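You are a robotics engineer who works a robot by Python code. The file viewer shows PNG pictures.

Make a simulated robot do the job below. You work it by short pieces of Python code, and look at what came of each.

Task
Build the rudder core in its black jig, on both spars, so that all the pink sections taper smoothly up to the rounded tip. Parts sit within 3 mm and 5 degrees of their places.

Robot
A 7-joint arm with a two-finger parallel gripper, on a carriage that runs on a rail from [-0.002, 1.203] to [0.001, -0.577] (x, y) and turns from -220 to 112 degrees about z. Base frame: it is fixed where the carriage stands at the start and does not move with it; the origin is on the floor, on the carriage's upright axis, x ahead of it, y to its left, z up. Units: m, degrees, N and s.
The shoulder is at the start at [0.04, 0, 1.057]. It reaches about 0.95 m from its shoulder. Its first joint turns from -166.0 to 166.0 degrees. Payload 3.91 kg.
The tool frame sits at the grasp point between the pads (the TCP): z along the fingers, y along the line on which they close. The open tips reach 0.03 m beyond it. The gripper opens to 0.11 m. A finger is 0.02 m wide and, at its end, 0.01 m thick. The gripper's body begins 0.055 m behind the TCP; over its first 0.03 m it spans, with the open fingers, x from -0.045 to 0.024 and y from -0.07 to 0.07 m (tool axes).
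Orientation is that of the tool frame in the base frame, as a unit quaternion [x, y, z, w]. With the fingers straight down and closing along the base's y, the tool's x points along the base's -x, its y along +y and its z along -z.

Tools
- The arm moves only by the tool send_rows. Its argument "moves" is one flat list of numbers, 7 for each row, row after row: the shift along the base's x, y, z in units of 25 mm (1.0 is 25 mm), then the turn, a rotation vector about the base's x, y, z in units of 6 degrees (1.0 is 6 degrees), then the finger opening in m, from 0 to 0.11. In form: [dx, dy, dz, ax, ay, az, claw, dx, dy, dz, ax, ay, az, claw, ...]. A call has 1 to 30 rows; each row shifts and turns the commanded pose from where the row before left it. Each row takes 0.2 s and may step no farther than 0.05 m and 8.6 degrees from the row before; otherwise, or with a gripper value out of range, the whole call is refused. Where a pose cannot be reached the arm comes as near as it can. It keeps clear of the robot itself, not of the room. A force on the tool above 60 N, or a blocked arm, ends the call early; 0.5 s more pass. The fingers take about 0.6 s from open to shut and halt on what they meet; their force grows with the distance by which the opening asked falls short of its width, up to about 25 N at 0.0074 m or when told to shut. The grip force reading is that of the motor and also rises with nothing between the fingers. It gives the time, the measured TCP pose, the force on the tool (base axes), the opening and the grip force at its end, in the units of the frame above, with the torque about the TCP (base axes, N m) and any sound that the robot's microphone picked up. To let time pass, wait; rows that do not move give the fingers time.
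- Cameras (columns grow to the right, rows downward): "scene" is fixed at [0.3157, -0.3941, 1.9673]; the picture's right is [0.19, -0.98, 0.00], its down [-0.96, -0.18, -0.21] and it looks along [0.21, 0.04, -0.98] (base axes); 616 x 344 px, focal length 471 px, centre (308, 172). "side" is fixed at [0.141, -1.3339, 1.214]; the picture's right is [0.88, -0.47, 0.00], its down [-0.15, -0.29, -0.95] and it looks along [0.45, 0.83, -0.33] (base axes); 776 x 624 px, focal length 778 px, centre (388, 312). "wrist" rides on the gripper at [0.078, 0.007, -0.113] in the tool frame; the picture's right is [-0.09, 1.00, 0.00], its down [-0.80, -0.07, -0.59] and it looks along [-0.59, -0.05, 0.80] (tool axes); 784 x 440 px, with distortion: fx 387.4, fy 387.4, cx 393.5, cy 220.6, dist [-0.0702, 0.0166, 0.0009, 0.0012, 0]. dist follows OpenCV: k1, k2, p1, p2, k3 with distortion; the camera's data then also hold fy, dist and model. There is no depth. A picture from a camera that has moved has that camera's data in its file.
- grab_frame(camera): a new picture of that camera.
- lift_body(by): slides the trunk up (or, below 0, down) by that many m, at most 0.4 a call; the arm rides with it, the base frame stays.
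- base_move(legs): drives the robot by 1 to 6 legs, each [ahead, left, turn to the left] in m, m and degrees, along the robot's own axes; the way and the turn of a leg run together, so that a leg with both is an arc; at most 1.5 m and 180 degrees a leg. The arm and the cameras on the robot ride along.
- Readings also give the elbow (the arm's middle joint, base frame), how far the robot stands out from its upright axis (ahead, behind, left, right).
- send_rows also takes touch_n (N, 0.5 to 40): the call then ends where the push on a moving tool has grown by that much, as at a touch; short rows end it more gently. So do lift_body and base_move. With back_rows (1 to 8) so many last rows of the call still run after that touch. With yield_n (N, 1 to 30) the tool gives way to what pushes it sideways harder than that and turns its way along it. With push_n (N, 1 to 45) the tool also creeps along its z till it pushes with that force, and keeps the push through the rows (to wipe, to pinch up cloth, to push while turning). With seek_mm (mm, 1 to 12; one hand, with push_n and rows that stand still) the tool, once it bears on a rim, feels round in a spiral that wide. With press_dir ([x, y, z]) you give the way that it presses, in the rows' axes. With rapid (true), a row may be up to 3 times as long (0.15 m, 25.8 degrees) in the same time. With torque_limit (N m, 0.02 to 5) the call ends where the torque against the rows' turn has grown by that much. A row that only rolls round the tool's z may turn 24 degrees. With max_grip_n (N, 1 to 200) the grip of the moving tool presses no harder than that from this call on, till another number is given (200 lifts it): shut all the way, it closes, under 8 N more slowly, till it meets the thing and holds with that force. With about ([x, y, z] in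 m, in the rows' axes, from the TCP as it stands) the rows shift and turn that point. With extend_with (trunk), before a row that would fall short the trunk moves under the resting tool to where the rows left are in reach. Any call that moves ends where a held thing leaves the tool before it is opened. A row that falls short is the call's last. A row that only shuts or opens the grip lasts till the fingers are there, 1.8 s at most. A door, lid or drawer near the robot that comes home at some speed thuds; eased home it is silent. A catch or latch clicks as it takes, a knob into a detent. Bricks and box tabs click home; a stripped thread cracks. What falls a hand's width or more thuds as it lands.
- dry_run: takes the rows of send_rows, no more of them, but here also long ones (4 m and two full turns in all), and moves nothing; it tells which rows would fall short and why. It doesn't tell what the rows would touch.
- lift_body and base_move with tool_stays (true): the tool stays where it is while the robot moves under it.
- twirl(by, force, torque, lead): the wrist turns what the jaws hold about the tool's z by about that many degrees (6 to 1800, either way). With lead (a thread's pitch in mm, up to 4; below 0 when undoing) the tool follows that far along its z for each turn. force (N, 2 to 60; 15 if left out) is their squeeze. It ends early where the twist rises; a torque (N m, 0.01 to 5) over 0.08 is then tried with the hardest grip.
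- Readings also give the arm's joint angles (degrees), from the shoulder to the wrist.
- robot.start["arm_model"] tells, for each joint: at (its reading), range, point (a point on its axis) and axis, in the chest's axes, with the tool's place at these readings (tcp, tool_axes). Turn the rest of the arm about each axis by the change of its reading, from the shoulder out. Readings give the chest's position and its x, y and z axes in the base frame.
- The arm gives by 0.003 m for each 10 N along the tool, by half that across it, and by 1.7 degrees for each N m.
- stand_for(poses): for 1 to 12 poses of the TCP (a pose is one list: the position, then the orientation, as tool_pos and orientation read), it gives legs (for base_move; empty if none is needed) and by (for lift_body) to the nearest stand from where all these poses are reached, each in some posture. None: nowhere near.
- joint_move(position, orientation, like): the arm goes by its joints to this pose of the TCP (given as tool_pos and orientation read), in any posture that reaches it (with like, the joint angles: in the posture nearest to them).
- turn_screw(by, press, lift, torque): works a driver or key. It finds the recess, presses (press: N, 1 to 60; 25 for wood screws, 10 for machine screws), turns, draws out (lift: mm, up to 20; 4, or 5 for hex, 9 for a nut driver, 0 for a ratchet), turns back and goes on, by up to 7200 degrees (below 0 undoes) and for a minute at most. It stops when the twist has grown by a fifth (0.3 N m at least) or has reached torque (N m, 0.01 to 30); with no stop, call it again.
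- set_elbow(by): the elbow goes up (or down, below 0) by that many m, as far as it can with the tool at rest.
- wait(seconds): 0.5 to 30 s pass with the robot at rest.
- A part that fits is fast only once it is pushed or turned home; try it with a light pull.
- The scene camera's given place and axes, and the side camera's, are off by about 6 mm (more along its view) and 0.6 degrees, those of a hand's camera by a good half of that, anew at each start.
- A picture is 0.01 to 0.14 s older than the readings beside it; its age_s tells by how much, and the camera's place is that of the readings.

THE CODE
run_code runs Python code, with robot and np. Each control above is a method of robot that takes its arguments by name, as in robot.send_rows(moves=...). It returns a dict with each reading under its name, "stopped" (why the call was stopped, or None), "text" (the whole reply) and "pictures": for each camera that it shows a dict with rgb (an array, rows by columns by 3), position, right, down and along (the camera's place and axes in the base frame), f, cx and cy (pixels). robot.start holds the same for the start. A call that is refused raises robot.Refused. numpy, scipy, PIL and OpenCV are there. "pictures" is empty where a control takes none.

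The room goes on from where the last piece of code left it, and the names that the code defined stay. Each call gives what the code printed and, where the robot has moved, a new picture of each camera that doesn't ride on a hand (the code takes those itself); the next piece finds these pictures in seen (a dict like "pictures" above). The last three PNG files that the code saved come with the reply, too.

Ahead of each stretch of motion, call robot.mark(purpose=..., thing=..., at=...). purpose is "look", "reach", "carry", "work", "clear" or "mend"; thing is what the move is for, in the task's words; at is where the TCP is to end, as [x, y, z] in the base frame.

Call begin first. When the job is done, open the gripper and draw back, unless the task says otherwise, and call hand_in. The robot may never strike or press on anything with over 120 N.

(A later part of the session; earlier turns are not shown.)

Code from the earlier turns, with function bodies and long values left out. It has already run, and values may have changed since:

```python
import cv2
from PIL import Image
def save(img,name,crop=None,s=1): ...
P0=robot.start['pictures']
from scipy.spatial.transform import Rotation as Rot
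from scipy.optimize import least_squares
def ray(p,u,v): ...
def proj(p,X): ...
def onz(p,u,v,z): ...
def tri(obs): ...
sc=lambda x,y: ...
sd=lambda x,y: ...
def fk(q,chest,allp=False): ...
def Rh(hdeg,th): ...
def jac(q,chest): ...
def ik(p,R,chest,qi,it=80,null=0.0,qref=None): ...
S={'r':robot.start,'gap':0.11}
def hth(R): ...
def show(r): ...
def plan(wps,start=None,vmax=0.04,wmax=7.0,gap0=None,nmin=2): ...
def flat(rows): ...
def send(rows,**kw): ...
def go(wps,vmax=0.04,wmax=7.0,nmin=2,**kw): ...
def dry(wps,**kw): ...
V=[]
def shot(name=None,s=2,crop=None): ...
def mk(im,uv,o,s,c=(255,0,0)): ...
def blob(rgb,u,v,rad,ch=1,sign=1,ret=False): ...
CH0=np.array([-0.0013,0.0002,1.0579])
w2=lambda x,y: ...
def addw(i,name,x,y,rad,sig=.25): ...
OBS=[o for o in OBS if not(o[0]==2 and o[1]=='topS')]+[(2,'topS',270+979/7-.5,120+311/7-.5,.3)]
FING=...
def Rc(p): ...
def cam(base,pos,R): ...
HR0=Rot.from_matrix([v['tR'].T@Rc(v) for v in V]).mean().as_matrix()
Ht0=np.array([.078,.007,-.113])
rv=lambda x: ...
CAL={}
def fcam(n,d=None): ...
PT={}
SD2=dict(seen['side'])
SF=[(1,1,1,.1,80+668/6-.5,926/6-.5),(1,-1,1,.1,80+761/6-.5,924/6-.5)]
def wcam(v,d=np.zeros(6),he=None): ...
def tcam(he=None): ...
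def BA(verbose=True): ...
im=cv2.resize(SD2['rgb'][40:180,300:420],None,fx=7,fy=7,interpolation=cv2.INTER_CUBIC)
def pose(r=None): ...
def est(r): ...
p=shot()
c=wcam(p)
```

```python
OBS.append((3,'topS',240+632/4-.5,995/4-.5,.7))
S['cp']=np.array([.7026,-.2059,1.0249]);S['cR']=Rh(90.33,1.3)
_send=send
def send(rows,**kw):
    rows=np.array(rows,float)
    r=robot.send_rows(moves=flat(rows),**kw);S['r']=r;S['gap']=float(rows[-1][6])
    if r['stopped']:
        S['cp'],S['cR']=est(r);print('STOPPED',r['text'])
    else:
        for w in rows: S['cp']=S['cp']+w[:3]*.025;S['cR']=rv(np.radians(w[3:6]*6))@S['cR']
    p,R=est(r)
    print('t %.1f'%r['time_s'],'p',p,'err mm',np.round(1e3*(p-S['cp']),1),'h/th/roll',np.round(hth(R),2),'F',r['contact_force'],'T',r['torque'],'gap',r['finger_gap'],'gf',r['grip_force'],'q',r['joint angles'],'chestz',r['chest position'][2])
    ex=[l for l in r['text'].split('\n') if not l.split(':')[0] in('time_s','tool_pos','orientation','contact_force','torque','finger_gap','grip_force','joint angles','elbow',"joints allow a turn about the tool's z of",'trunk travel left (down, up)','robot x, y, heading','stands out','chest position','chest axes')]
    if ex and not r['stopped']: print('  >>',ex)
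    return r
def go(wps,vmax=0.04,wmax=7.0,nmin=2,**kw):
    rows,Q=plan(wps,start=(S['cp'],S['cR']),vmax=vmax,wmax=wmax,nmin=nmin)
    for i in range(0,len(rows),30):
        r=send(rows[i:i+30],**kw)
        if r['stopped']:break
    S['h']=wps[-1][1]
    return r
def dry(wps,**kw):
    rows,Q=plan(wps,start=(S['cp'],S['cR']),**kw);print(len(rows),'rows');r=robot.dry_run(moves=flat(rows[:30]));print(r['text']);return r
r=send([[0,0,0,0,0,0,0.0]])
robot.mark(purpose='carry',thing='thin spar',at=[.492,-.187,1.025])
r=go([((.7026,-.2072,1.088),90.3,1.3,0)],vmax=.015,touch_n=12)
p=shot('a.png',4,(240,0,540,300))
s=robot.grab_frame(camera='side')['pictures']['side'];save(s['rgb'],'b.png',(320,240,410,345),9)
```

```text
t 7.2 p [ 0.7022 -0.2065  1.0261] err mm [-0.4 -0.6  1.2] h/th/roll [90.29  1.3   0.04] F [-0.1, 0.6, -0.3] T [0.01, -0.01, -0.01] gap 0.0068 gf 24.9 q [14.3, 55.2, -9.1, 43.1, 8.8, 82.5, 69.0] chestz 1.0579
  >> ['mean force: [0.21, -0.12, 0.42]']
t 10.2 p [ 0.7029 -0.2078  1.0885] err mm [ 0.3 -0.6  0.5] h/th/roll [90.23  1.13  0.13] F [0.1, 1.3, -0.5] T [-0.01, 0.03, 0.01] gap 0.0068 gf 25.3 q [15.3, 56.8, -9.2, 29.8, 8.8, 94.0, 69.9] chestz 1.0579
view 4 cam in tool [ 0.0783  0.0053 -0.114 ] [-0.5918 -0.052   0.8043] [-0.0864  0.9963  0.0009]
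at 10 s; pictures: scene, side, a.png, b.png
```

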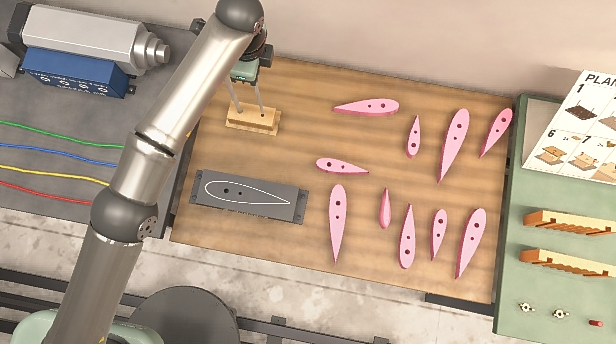

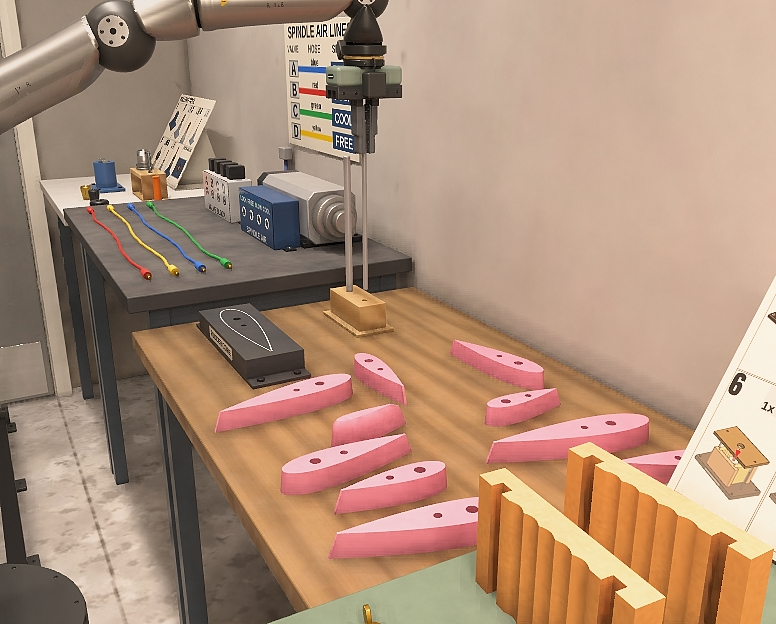

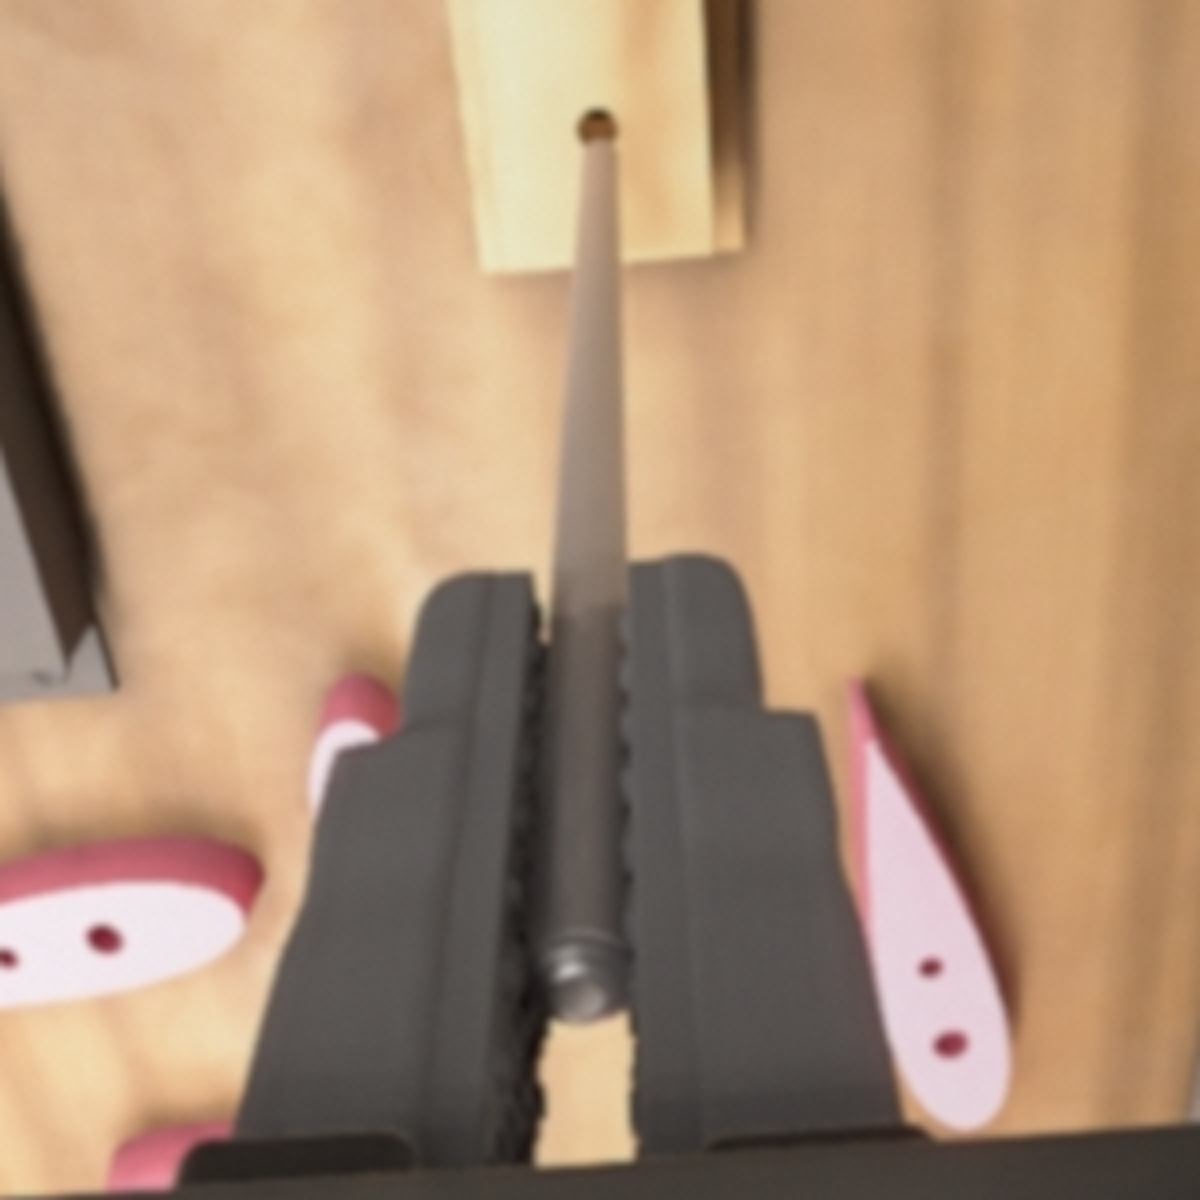

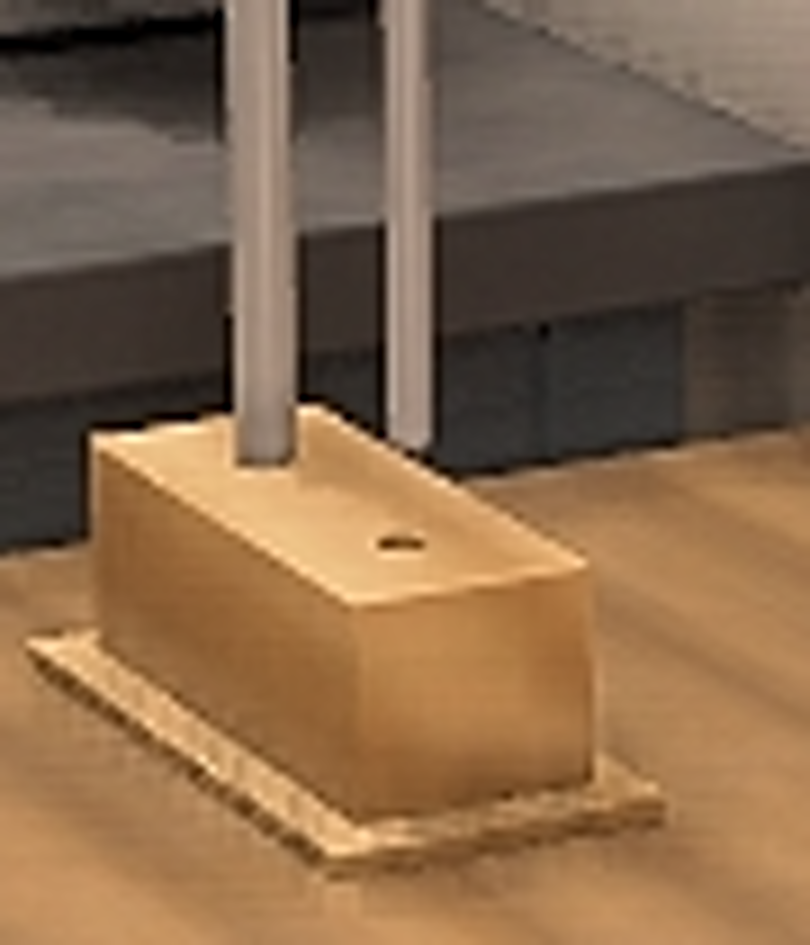

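```python
w4=lambda x,y:(240+(x+.5)/4-.5,(y+.5)/4-.5)
def addp(i,name,uv,rad,sig=.25):
    c,el,E=blob(V[i]['rgb'],*uv,rad,ret=True) if rad else (np.array(uv),None,None)
    print(i,name,c,c-uv,None if el is None else np.round(el[1],2));OBS.append((i,name,*c,sig))
addp(4,'A_B',w4(104,939),4.5);addp(4,'C_B',w4(951,1044),4.2);addp(4,'C_S',w4(931,967),2.8);addp(3,'A_B',w4(53,1077),5)
addp(4,'stS',w4(596.5,127),0,.3);addp(3,'stS',w4(599,199),0,.4);OBS.append(('side','stS',320+401/9-.5,240+543/9-.5,.3))
c=wcam(V[4]);addp(4,'jigS',proj(c,PT['jigS'])[0],4)
BA()
c=wcam(V[4],CAL['dv'][4]);X,e=tri([(c,*w4(600,153)),(fcam('side'),365.05,289.0)]);tp,tR=V[4]['ep'],V[4]['eR']
print(X,e,'tool',tR.T@(X-tp),PT['stS'],PT['jigS'],PT['jigB'])
def ontool(u,v,z):
    o,d=ray(tcam(),u,v);return o+d*(z-o[2])/d[2]
print('bottom',ontool(*w4(600,153),.2605),'top',ontool(*w4(582,993),-.0175))
```

```text
4 A_B [265.7064 234.4109] [0.0814 0.0359] [6.21 8.5 ]
4 C_B [477.2401 260.6954] [-0.1349  0.0704] [5.87 7.94]
4 C_S [472.2229 241.4706] [-0.1521  0.0956] [3.85 5.15]
3 A_B [253.0637 269.0907] [0.1887 0.2157] [6.28 9.69]
4 stS [388.75   31.375] [0. 0.] None
3 stS [389.375  49.375] [0. 0.] None
4 jigS [170.2862  38.1771] [ 1.6317 -0.3179] [6.42 8.78]
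he [-0.0117  0.0006  0.0185 -0.0043 -0.0021  0.0016 -0.0093] +- [0.0004 0.0002 0.0007 0.0014 0.0016 0.0012 0.0028] 
w,zt,zs,zj [0.0092 0.03   0.7837 0.7935] [0.0001 0.0005 0.0009 0.0009] cost 25.779286230446697 241
scene rms 0.21 [('jigc1', array([-0.3, -1.1]))] 
side rms 0.11 [] 
0 rms 0.05 [] [-0.0723  0.1058 -0.117   0.5569  0.6294  0.2358]
1 rms 0.17 [] [-0.0734 -0.0076  0.0678  0.0343  0.0336 -0.2553]
2 rms 0.27 [('jigB', array([-0.7, -0.5]))] [ 0.1978 -0.2615  0.1715 -0.5011 -0.6312  0.9672]
3 rms 0.12 [] [-0.1024  0.6215 -0.202   0.58    0.1832 -0.6681]
4 rms 0.06 [] [-0.329  -0.202   0.3082 -0.9083  1.0333 -0.1815]
f [[ 0.471   0.8283 -0.6704 -0.0124 -0.4911  0.3608  0.1653 -0.3313]
 [ 0.0292  0.2329  0.1347 -0.1808 -0.4122 -0.1245  0.1001  0.1839]] sf [ 0.0499 -0.5853 -2.2613 -0.0839] 
scene [ 0.0065 -0.0054  0.0017  0.0031 -0.0041  0.0008] side [ 0.0007 -0.001   0.002   0.005   0.001  -0.0012]
[ 0.7031 -0.2038  0.827 ] [0.0002, 0.0002] tool [-0.0011 -0.0004  0.2615] [ 0.7022 -0.2015  0.8072] [ 0.4925 -0.1877  0.7935] [ 0.4927 -0.152   0.7936]
bottom [-0.0004  0.0001  0.2605] top [ 0.0007 -0.0001 -0.0175]
at 10 s; pictures: none, as the robot has not moved
```

```python
r=go([((.56,-.192,1.085),90,.4,0),((.4925,-.1879,1.064),90,.2,0)],vmax=.035)
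p=shot('a.png',10,(340,0,440,80))
s=robot.grab_frame(camera='side')['pictures']['side'];save(s['rgb'],'b.png',(215,285,275,340),14)
c=wcam(p);print(proj(c,[PT['jigS'],PT['jigB']]))
```

```text
t 12.1 p [ 0.4927 -0.1871  1.063 ] err mm [ 0.2  0.8 -1. ] h/th/roll [90.18  0.49 -0.02] F [0.2, -1.0, -0.2] T [0.04, 0.01, -0.04] gap 0.0068 gf 25.1 q [14.1, 18.7, -10.5, 99.9, 4.3, 62.0, 63.7] chestz 1.0577
view 5 cam in tool [ 0.0773  0.005  -0.113 ] [-0.5912 -0.052   0.8049] [-0.0876  0.9961  0.0001]
[[389.7862  38.8692]
 [386.1297  -5.9693]]
at 12 s; pictures: scene, side, a.png, b.png
```

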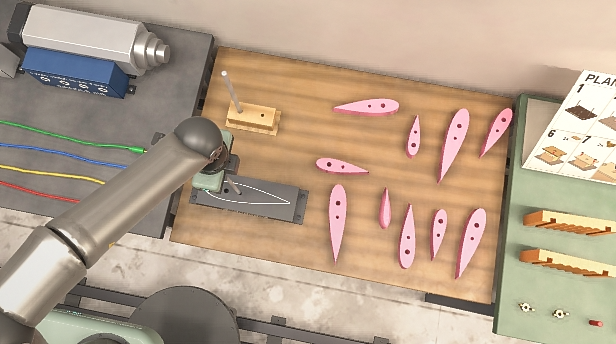

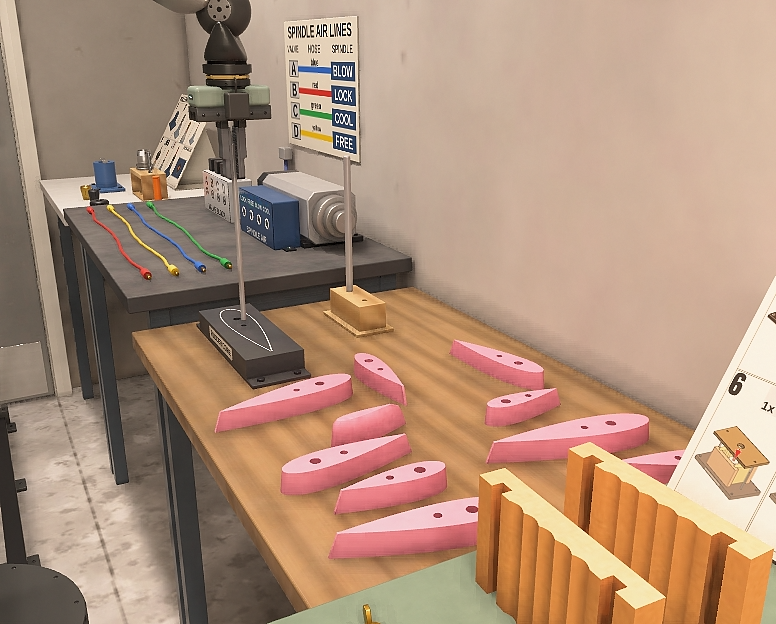

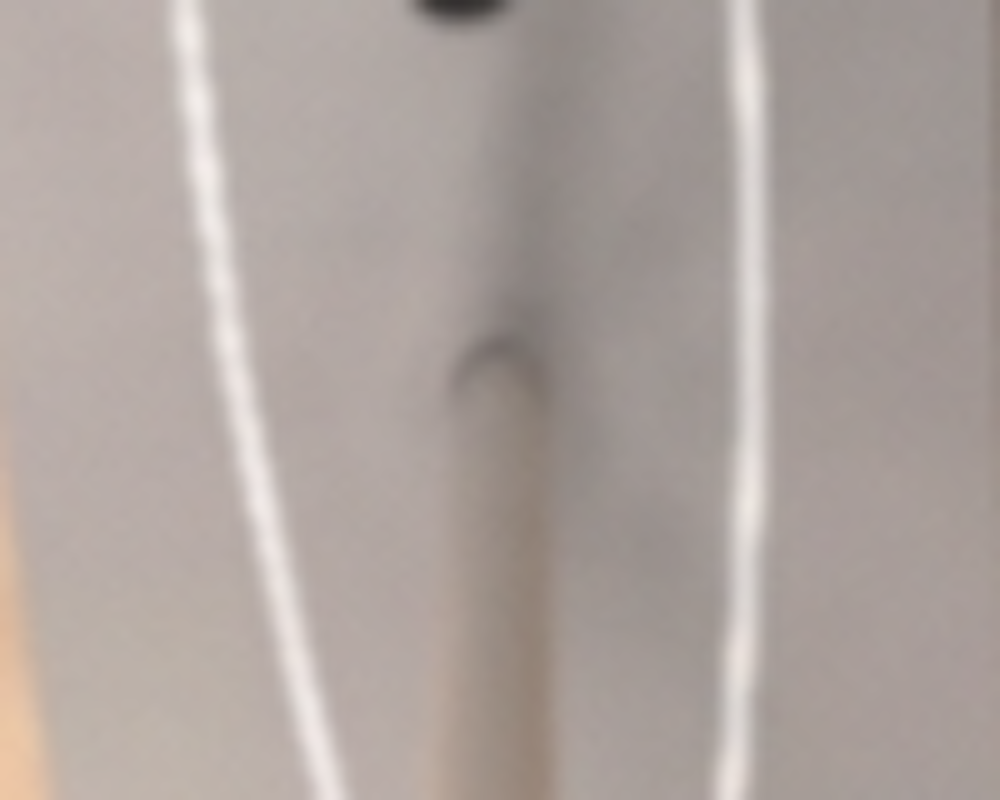

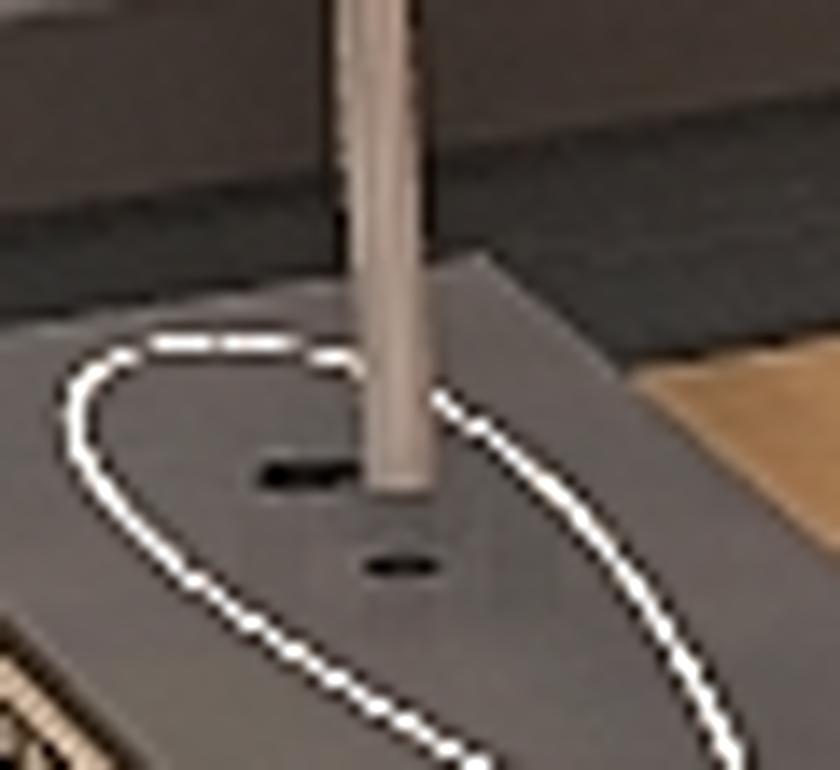

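```python
r=go([((.4924,-.1879,1.056),90,.05,0),((.4924,-.1879,1.016),90,.0,0)],vmax=.005,touch_n=5)
p=shot('a.png',4,(240,0,540,300))
s=robot.grab_frame(camera='side')['pictures']['side'];save(s['rgb'],'b.png',(215,285,275,340),14)
```

```text
STOPPED time_s: 14.8
tool_pos: [0.492, -0.187, 1.0244]
orientation: [0.705, 0.709, 0.002, 0.0]
contact_force: [0.4, -0.3, 0.4]
torque: [0.04, 0.02, 0.01]
finger_gap: 0.0068
grip_force: 25.3
joint angles: [14.0, 20.9, -10.5, 103.1, 4.6, 56.4, 63.4]
elbow: [0.2048, -0.0487, 1.3995]
joints allow a turn about the tool's z of: [160.0, -290.0]
trunk travel left (down, up): [-0.502, 0.088]
robot x, y, heading: [-0.0002, -0.0015, 0.2]
stands out: [0.548, 0.209, 1.413, 0.787]
chest position: [-0.0013, 0.0002, 1.0577]
chest axes: [[1.0, 0.0, 0.0], [0.0, 1.0, 0.0], [0.0, 0.0, 1.0]]
stopped in row 11: the force on the tool changed by as much as was asked; the commanded pose now lies on the row's line, as far along as the tool got
t 14.8 p [ 0.4923 -0.187   1.025 ] err mm [0. 0. 0.] h/th/roll [90.27  0.12  0.1 ] F [0.4, -0.3, 0.4] T [0.04, 0.02, 0.01] gap 0.0068 gf 25.3 q [14.0, 20.9, -10.5, 103.1, 4.6, 56.4, 63.4] chestz 1.0577
view 6 cam in tool [ 0.0794  0.0066 -0.1148] [-0.5931 -0.0552  0.8033] [-0.0902  0.9959  0.0018]
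at 15 s; pictures: scene, side, a.png, b.png
```

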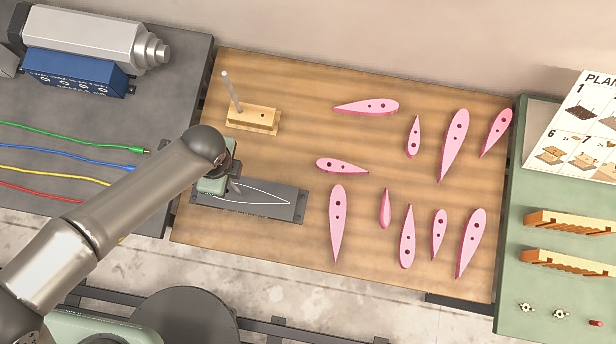

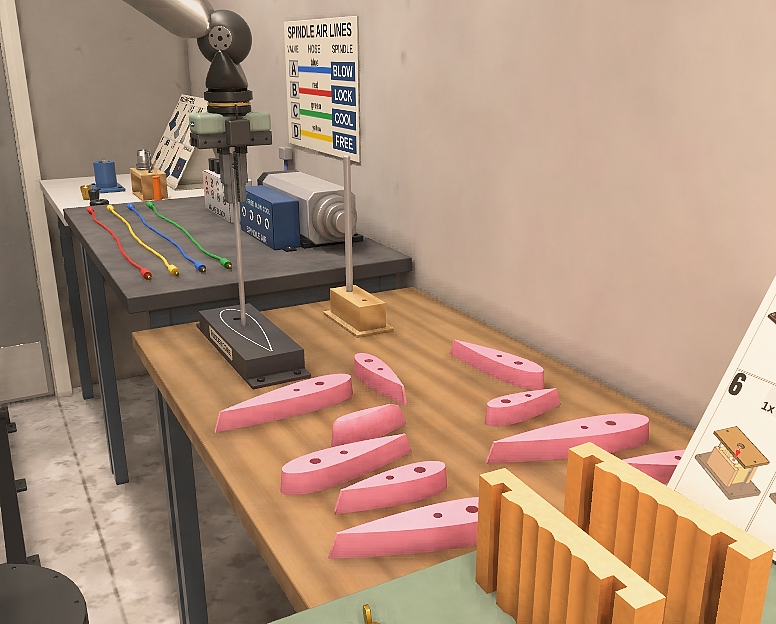

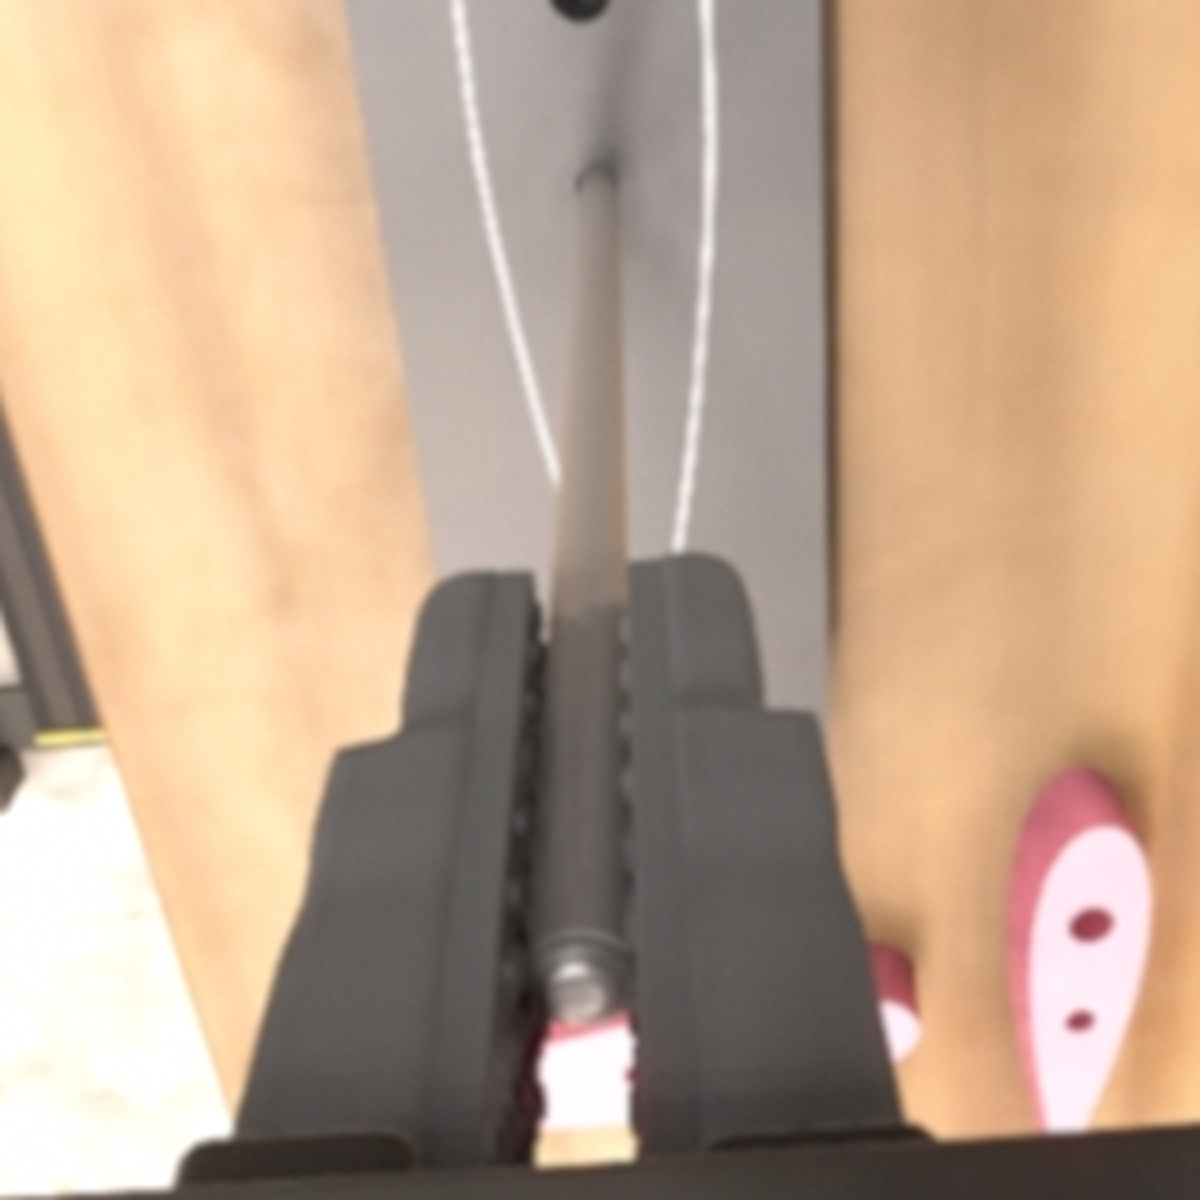

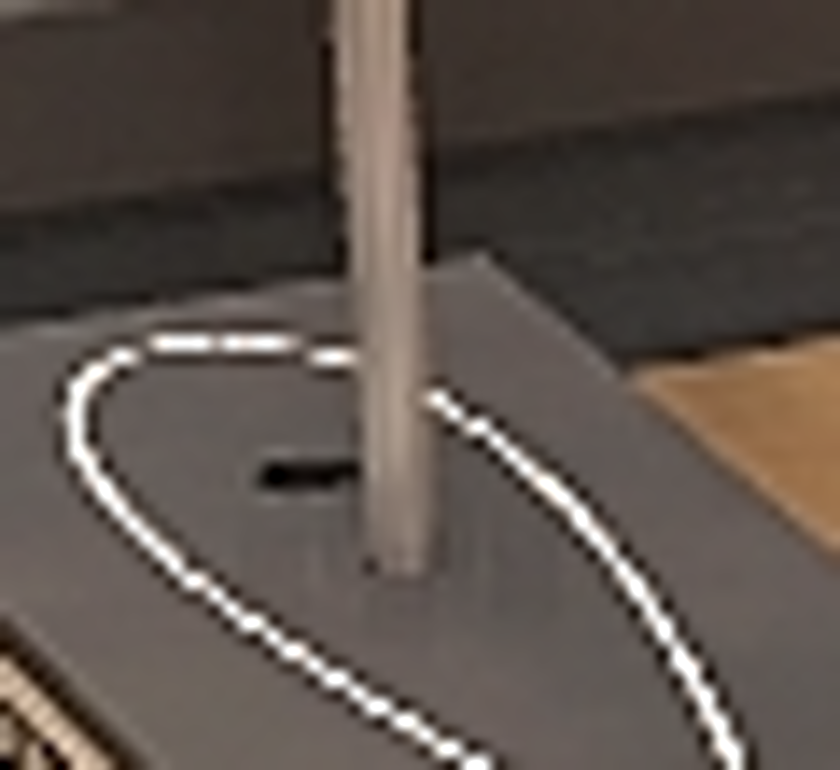

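```python
import re
S['cp']=np.array([.4924,-.1879,1.025]);S['cR']=Rh(90,0.02)
def send(rows,**kw):
    rows=np.array(rows,float)
    r=robot.send_rows(moves=flat(rows),**kw);S['r']=r;S['gap']=float(rows[-1][6])
    p,R=est(r);n=len(rows)
    m=re.search(r'stopped in row (\d+)',r['text']) if r['stopped'] else None
    if m: n=int(m.group(1))
    for w in rows[:n]: S['cp']=S['cp']+w[:3]*.025;S['cR']=rv(np.radians(w[3:6]*6))@S['cR']
    if r['stopped']:
        w=rows[n-1];S['gap']=float(w[6])
        if m and 'on the row' in r['text'] and np.linalg.norm(w[:3])>0:
            d=w[:3]/np.linalg.norm(w[:3]);S['cp']=S['cp']+d*((p-S['cp'])@d)
        else: S['cp'],S['cR']=p,R
    print('t %.1f'%r['time_s'],'p',p,'err mm',np.round(1e3*(p-S['cp']),1),'h/th/roll',np.round(hth(R),2),'F',r['contact_force'],'T',r['torque'],'gap',r['finger_gap'],'gf',r['grip_force'],'q',r['joint angles'],'chestz',r['chest position'][2])
    ex=[l for l in r['text'].split('\n') if not l.split(':')[0] in('time_s','tool_pos','orientation','contact_force','torque','finger_gap','grip_force','joint angles','elbow',"joints allow a turn about the tool's z of",'trunk travel left (down, up)','robot x, y, heading','stands out','chest position','chest axes')]
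    if ex: print('  >>',len(rows),'rows',ex)
    return r
robot.mark(purpose='work',thing='thin spar',at=[.492,-.188,1.022])
r=send([[0,0,-.06,0,0,0,0]]*2+[[0,0,-.04,0,0,0,0]]+[[0,0,0,0,0,0,0]]*2,touch_n=14)
p=shot('a.png',4,(240,0,540,300))
```

```text
t 15.9 p [ 0.4913 -0.1879  1.0259] err mm [-1.1 -0.   4.9] h/th/roll [90.18  0.21  0.22] F [-0.2, 0.6, 9.3] T [0.11, -0.02, -0.01] gap 0.0068 gf 25.2 q [14.2, 20.9, -10.5, 103.3, 4.8, 56.1, 63.1] chestz 1.0578
  >> 5 rows ['mean force: [-0.61, 0.42, 9.46]']
view 7 cam in tool [ 0.0788  0.0062 -0.1127] [-0.5926 -0.0505  0.8038] [-0.0867  0.9962 -0.0015]
at 16 s; pictures: scene, side, a.png
```

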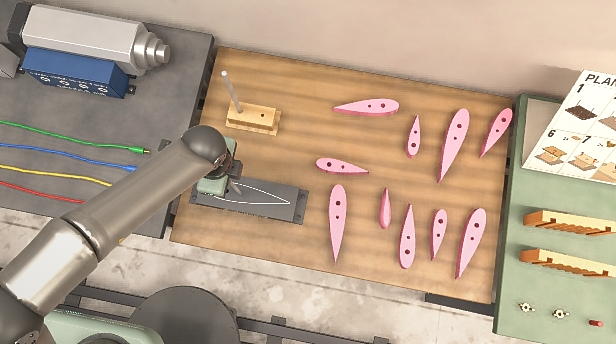

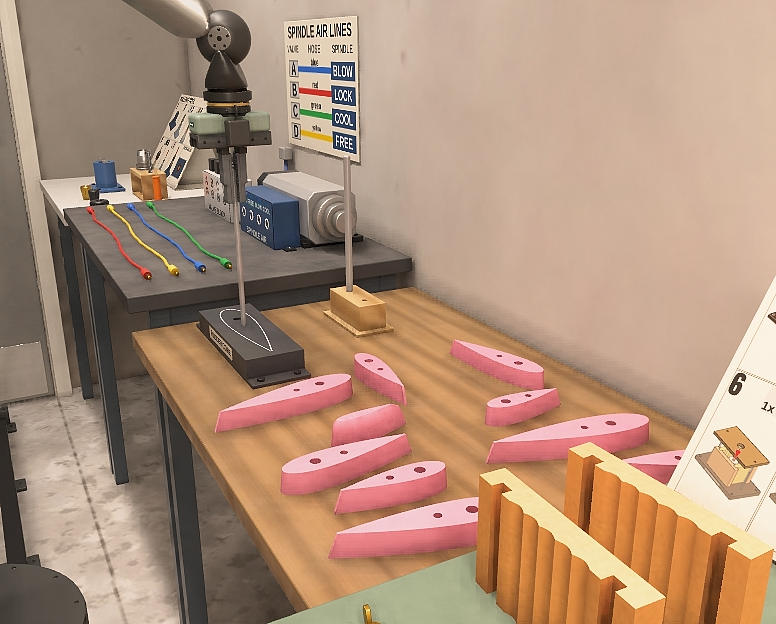

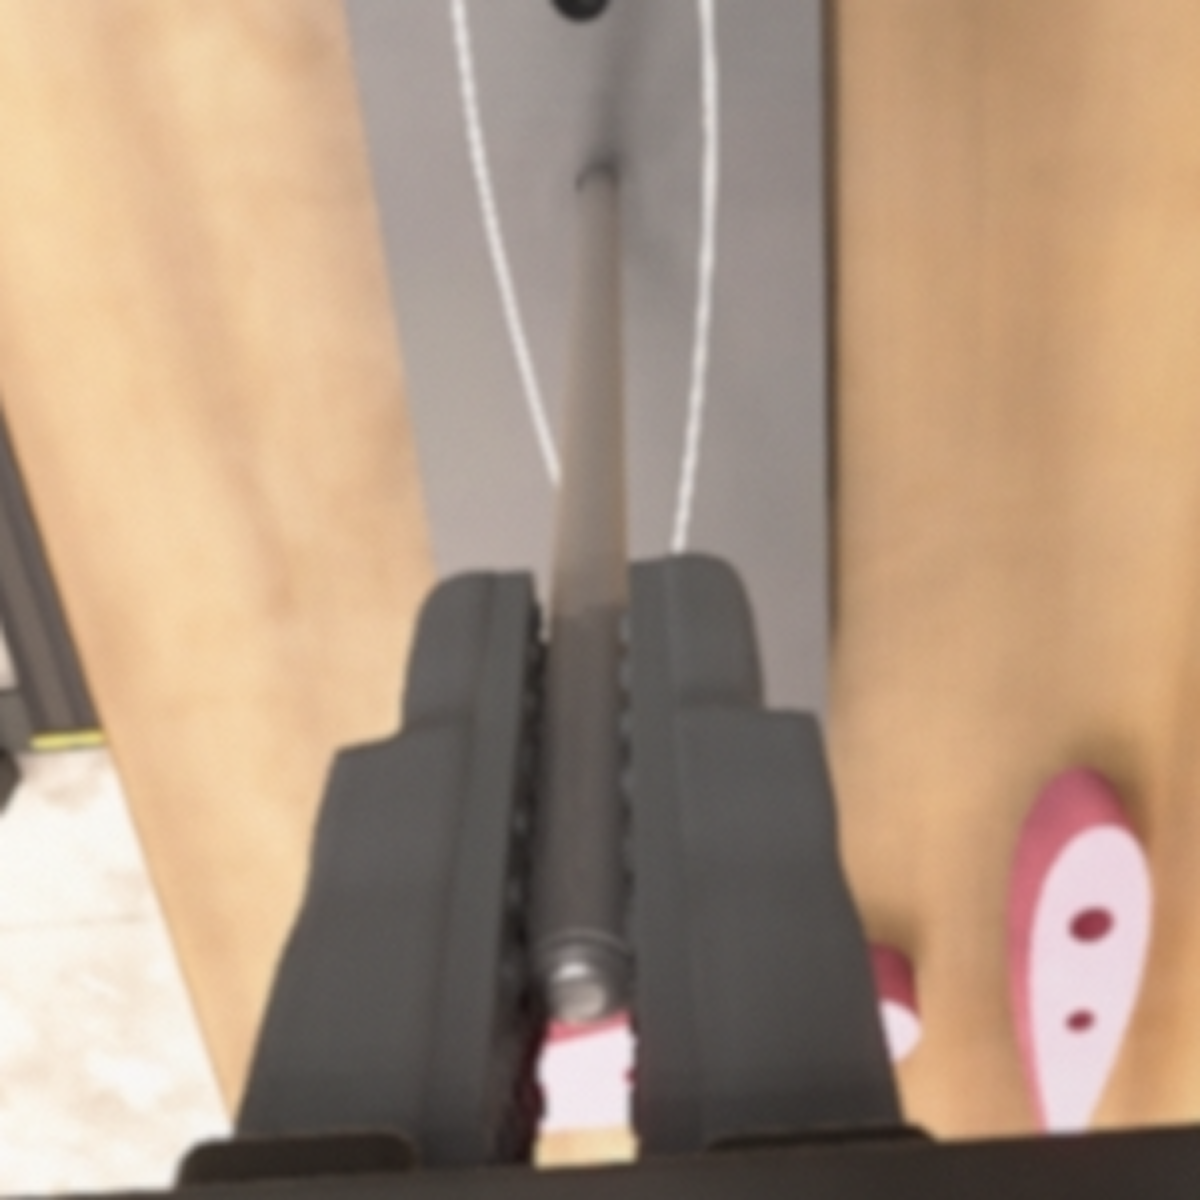

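```python
robot.mark(purpose='clear',thing='thin spar',at=[.495,-.18,1.085])
r=send([[0,0,.12,0,0,0,0],[0,0,.06,0,0,0,.02],[0,0,.1,0,0,0,.04]])
p=shot('a.png',4,(240,0,540,300))
robot.mark(purpose='reach',thing='thick spar',at=[.701,-.143,1.025])
r=go([((.4935,-.183,1.08),90,0,.05),((.53,-.172,1.093),90,0,.05),((.66,-.148,1.093),90,0,.05),((.701,-.143,1.083),90,0,.05)])
p=shot('b.png')
```

```text
t 17.0 p [ 0.4932 -0.1876  1.028 ] err mm [0.8 0.3 0. ] h/th/roll [90.19  0.2   0.19] F [-0.1, -0.2, -0.7] T [0.0, -0.01, 0.03] gap 0.04 gf 0.1 q [14.1, 20.7, -10.5, 103.0, 4.8, 56.6, 63.2] chestz 1.0577
view 8 cam in tool [ 0.0769  0.0062 -0.1138] [-0.5919 -0.0519  0.8043] [-0.0876  0.9961 -0.0001]
t 19.3 p [ 0.7001 -0.1412  1.0825] err mm [-0.9  1.8 -0.5] h/th/roll [90.18  0.16  0.11] F [-0.3, -0.4, -0.5] T [0.0, 0.05, 0.01] gap 0.0503 gf 0.2 q [8.9, 49.7, -8.4, 44.5, 6.6, 86.1, 75.0] chestz 1.0578
view 9 cam in tool [ 0.0776  0.0059 -0.1136] [-0.5922 -0.0519  0.8041] [-0.0876  0.9961 -0.0003]
at 19 s; pictures: scene, side, a.png, b.png
```

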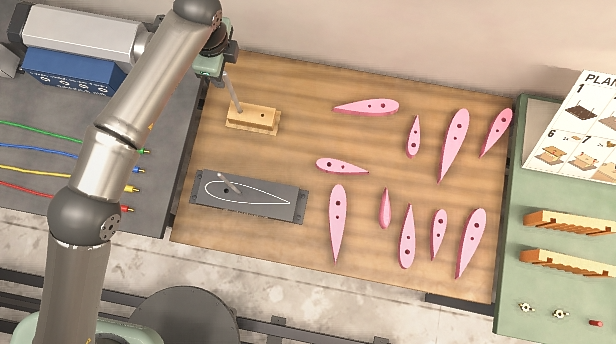

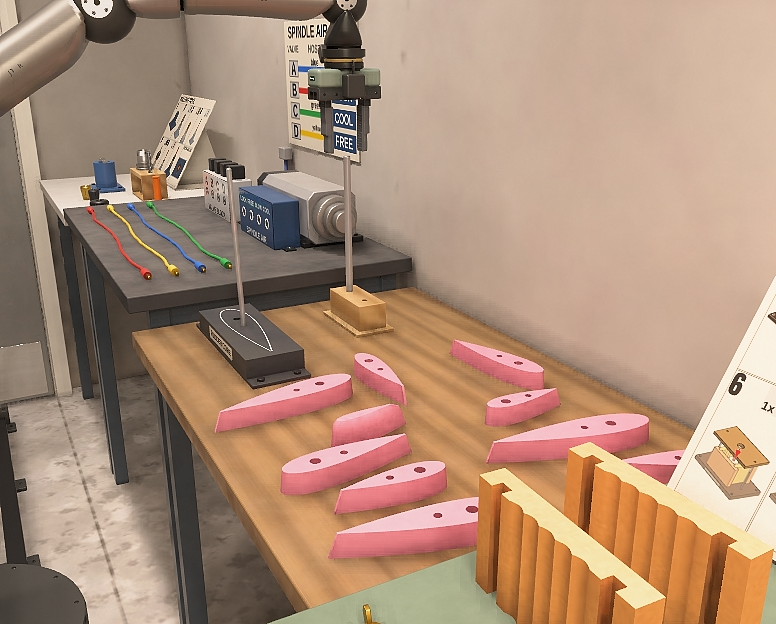

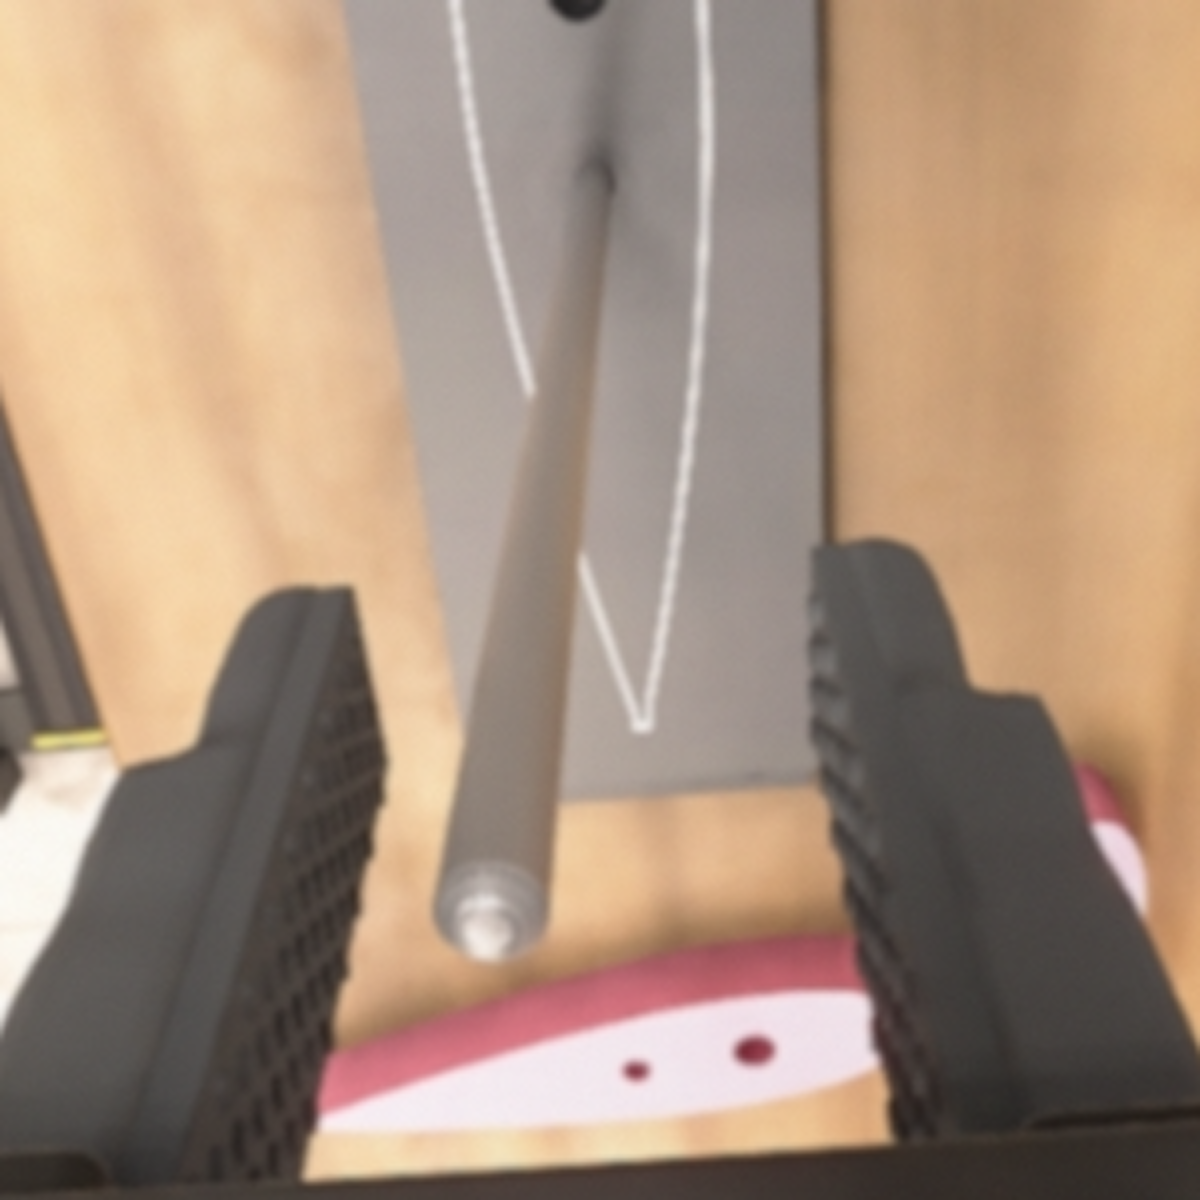

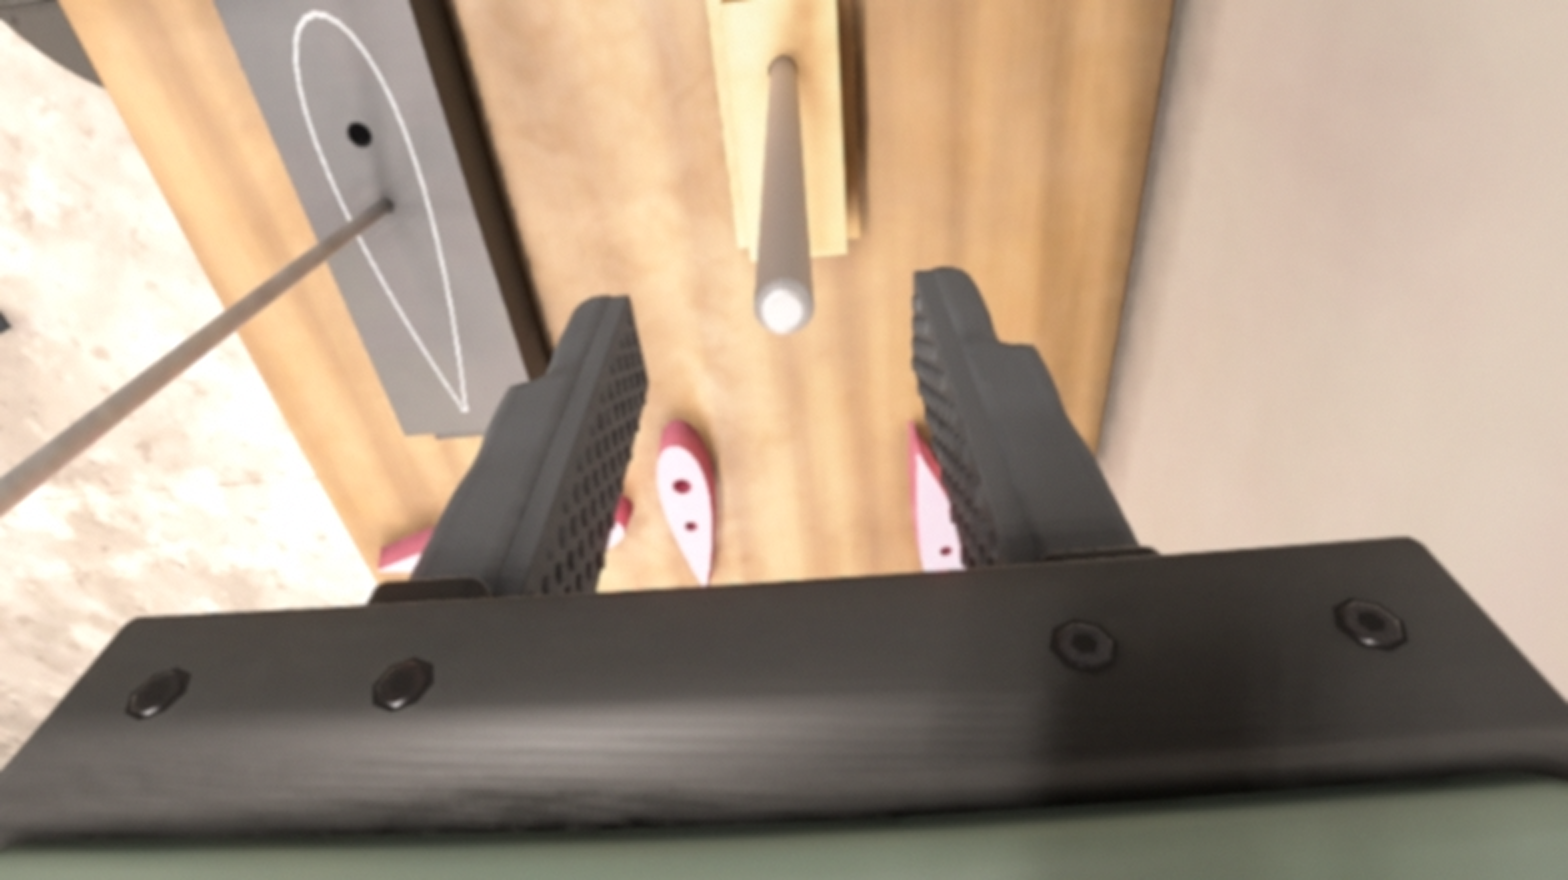

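```python
def fuse(v,cp,cR,w=.4):
    p,R=est(v['r']);v['ep']=(1-w)*p+w*cp;v['eR']=Rot.from_matrix([R,cR]).mean([1-w,w]).as_matrix()
fuse(V[9],S['cp'],S['cR'])
addp(8,'A_B',w4(754,1050),5);addp(8,'A_S',w4(636,1070),3.3);addp(6,'B_B',w4(1091,924),5.2);addp(6,'B_S',w4(1080,1020),3.4)
addw(9,'jigB',359,134,6.5);addw(9,'B_B',681,486,4.3);addw(9,'B_S',690,526,2.8);addw(9,'C_S',945,551,2.8)
c,el,E=blob(V[9]['rgb'],*w2(783,311),10,ch=2,sign=-1,ret=True);print(c,el[1]);OBS.append((9,'topB',*c,.3))
BA()
c=wcam(V[9],CAL['dv'][9]);print('topB',PT['topB'],'base',onz(c,*w2(782.5,70),PT['stS'][2]),PT['stS'],'topS',PT['topS'])
c=wcam(V[8],CAL['dv'][8]);print('thin top',onz(c,*w4(487,934),1.043),PT['jigS'],PT['jigB'])
save(V[9]['rgb'],'a.png',(340,10,440,180),6)
```

```text
8 A_B [428.1976 262.2257] [0.0726 0.1007] [6.76 9.74]
8 A_S [398.6318 267.2796] [0.0068 0.1546] [4.23 5.91]
6 B_B [512.3324 230.8439] [-0.0426  0.2189] [ 7.62 10.59]
6 B_S [509.5794 254.8029] [-0.0456  0.1779] [4.42 6.4 ]
9 jigB [179.3183  66.9237] [0.0683 0.1737] [ 9.68 13.15]
9 B_B [340.5184 242.8401] [0.2684 0.0901] [6.24 8.17]
9 B_S [344.9779 262.7054] [ 0.2279 -0.0446] [3.57 4.81]
9 C_S [472.4171 275.0905] [ 0.1671 -0.1595] [3.52 4.96]
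[390.3501 155.1805] (19.866086959838867, 21.736125946044922)
he [-0.0115  0.0006  0.0184 -0.0047 -0.0026  0.002  -0.0082] +- [0.0004 0.0002 0.0007 0.0011 0.0014 0.0012 0.0024] 
w,zt,zs,zj [0.0092 0.03   0.7839 0.7936] [0.0001 0.0005 0.0009 0.0008] cost 28.21409318977858 277
scene rms 0.21 [('jigc1', array([-0.3, -1.1]))] 
side rms 0.11 [] 
0 rms 0.05 [] [-0.0491  0.1368 -0.1085  0.6438  0.5207  0.3813]
1 rms 0.16 [] [-0.0759  0.0552  0.0698  0.1127  0.0925 -0.2448]
2 rms 0.30 [('jigB', array([-0.7, -0.7]))] [ 0.2037 -0.2711  0.1916 -0.388  -0.638   0.8163]
3 rms 0.12 [] [-0.0774  0.6144 -0.2021  0.5407  0.2063 -0.6508]
4 rms 0.06 [] [-0.3245 -0.1812  0.297  -0.8065  1.0805 -0.1677]
8 rms 0.05 [] [-0.2091 -0.0108 -0.0016 -0.0216  0.4631 -0.45  ]
6 rms 0.07 [] [-0.0368 -0.23    0.1882 -0.9018 -0.118  -0.3755]
9 rms 0.04 [] [ 0.124   0.156  -0.16    0.6997 -0.3644  0.6296]
f [[ 0.4732  0.8468 -0.6863 -0.0053 -0.486   0.38    0.1385 -0.3316]
 [ 0.067   0.2468  0.1023 -0.2343 -0.3416 -0.0782  0.0309  0.096 ]] sf [-0.1427 -0.6538 -2.4403 -0.1518] 
scene [ 0.0065 -0.0056  0.0007  0.0034 -0.0044  0.0004] side [ 0.0007 -0.0001  0.0019  0.0049  0.001  -0.0016]
topB [ 0.7017 -0.1429  1.043 ] base [ 0.7023 -0.142   0.8073] [ 0.7023 -0.2017  0.8073] topS [ 0.7052 -0.2059  1.0433]
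thin top [ 0.4868 -0.1833  1.043 ] [ 0.4928 -0.1878  0.7936] [ 0.493  -0.152   0.7936]
at 19 s; pictures: a.png
```

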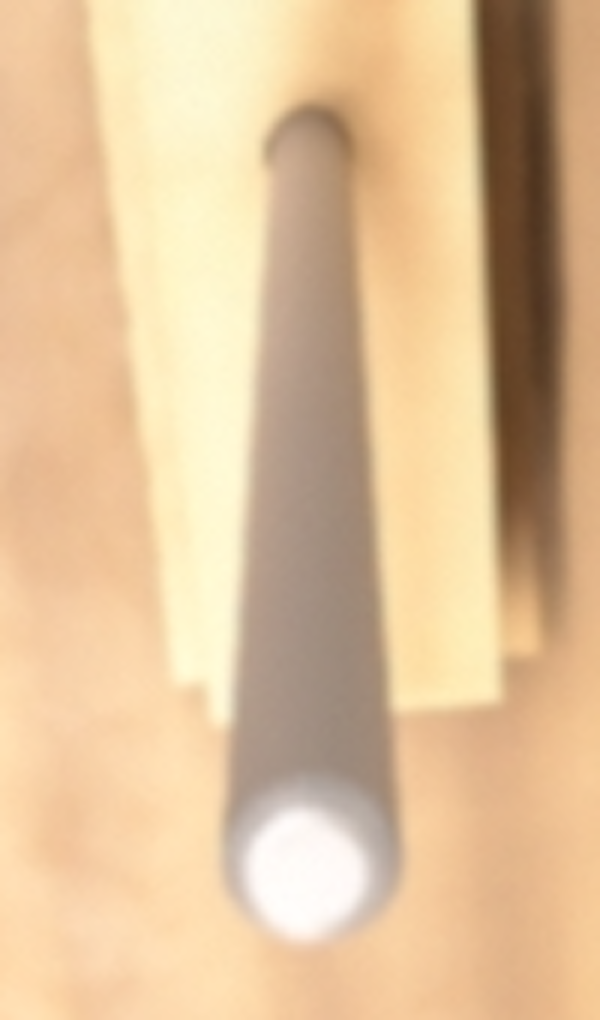

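```python
r=go([((.7024,-.1428,1.055),90,0,.042),((.7024,-.1428,1.025),90,0,.03)],vmax=.025)
r=send([[0,0,0,0,0,0,0.0]])
robot.mark(purpose='carry',thing='thick spar',at=[.493,-.152,1.025])
r=go([((.7024,-.1428,1.085),90,0,0)],vmax=.015,touch_n=12)
p=shot('a.png',4,(240,0,540,300));fuse(p,S['cp'],S['cR'])
s=robot.grab_frame(camera='side')['pictures']['side'];save(s['rgb'],'b.png',(320,240,410,345),9)
```

```text
t 20.6 p [ 0.7015 -0.1426  1.0235] err mm [-0.9  0.2 -1.5] h/th/roll [90.17  0.2   0.02] F [0.0, 0.0, -0.2] T [0.0, 0.0, 0.0] gap 0.0298 gf 0.1 q [8.5, 50.7, -8.4, 51.9, 6.9, 77.8, 74.5] chestz 1.0577
t 21.1 p [ 0.7016 -0.1426  1.0235] err mm [-0.8  0.2 -1.5] h/th/roll [90.17  0.2   0.1 ] F [0.1, -0.4, -0.2] T [0.01, -0.05, 0.01] gap 0.0113 gf 25.1 q [8.5, 50.7, -8.4, 51.9, 6.9, 77.8, 74.5] chestz 1.0577
  >> 1 rows ['mean force: [-0.13, -0.04, 0.52]']
t 24.0 p [ 0.7011 -0.1426  1.0842] err mm [-1.3  0.2 -0.8] h/th/roll [90.05 -0.08  0.11] F [-0.2, 0.1, 0.4] T [-0.02, -0.02, -0.01] gap 0.0113 gf 25.1 q [8.8, 49.9, -8.8, 43.8, 6.7, 86.5, 75.0] chestz 1.0577
view 10 cam in tool [ 0.0779  0.0067 -0.114 ] [-0.5915 -0.0515  0.8046] [-0.0872  0.9961 -0.0005]
at 24 s; pictures: scene, side, a.png, b.png
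```

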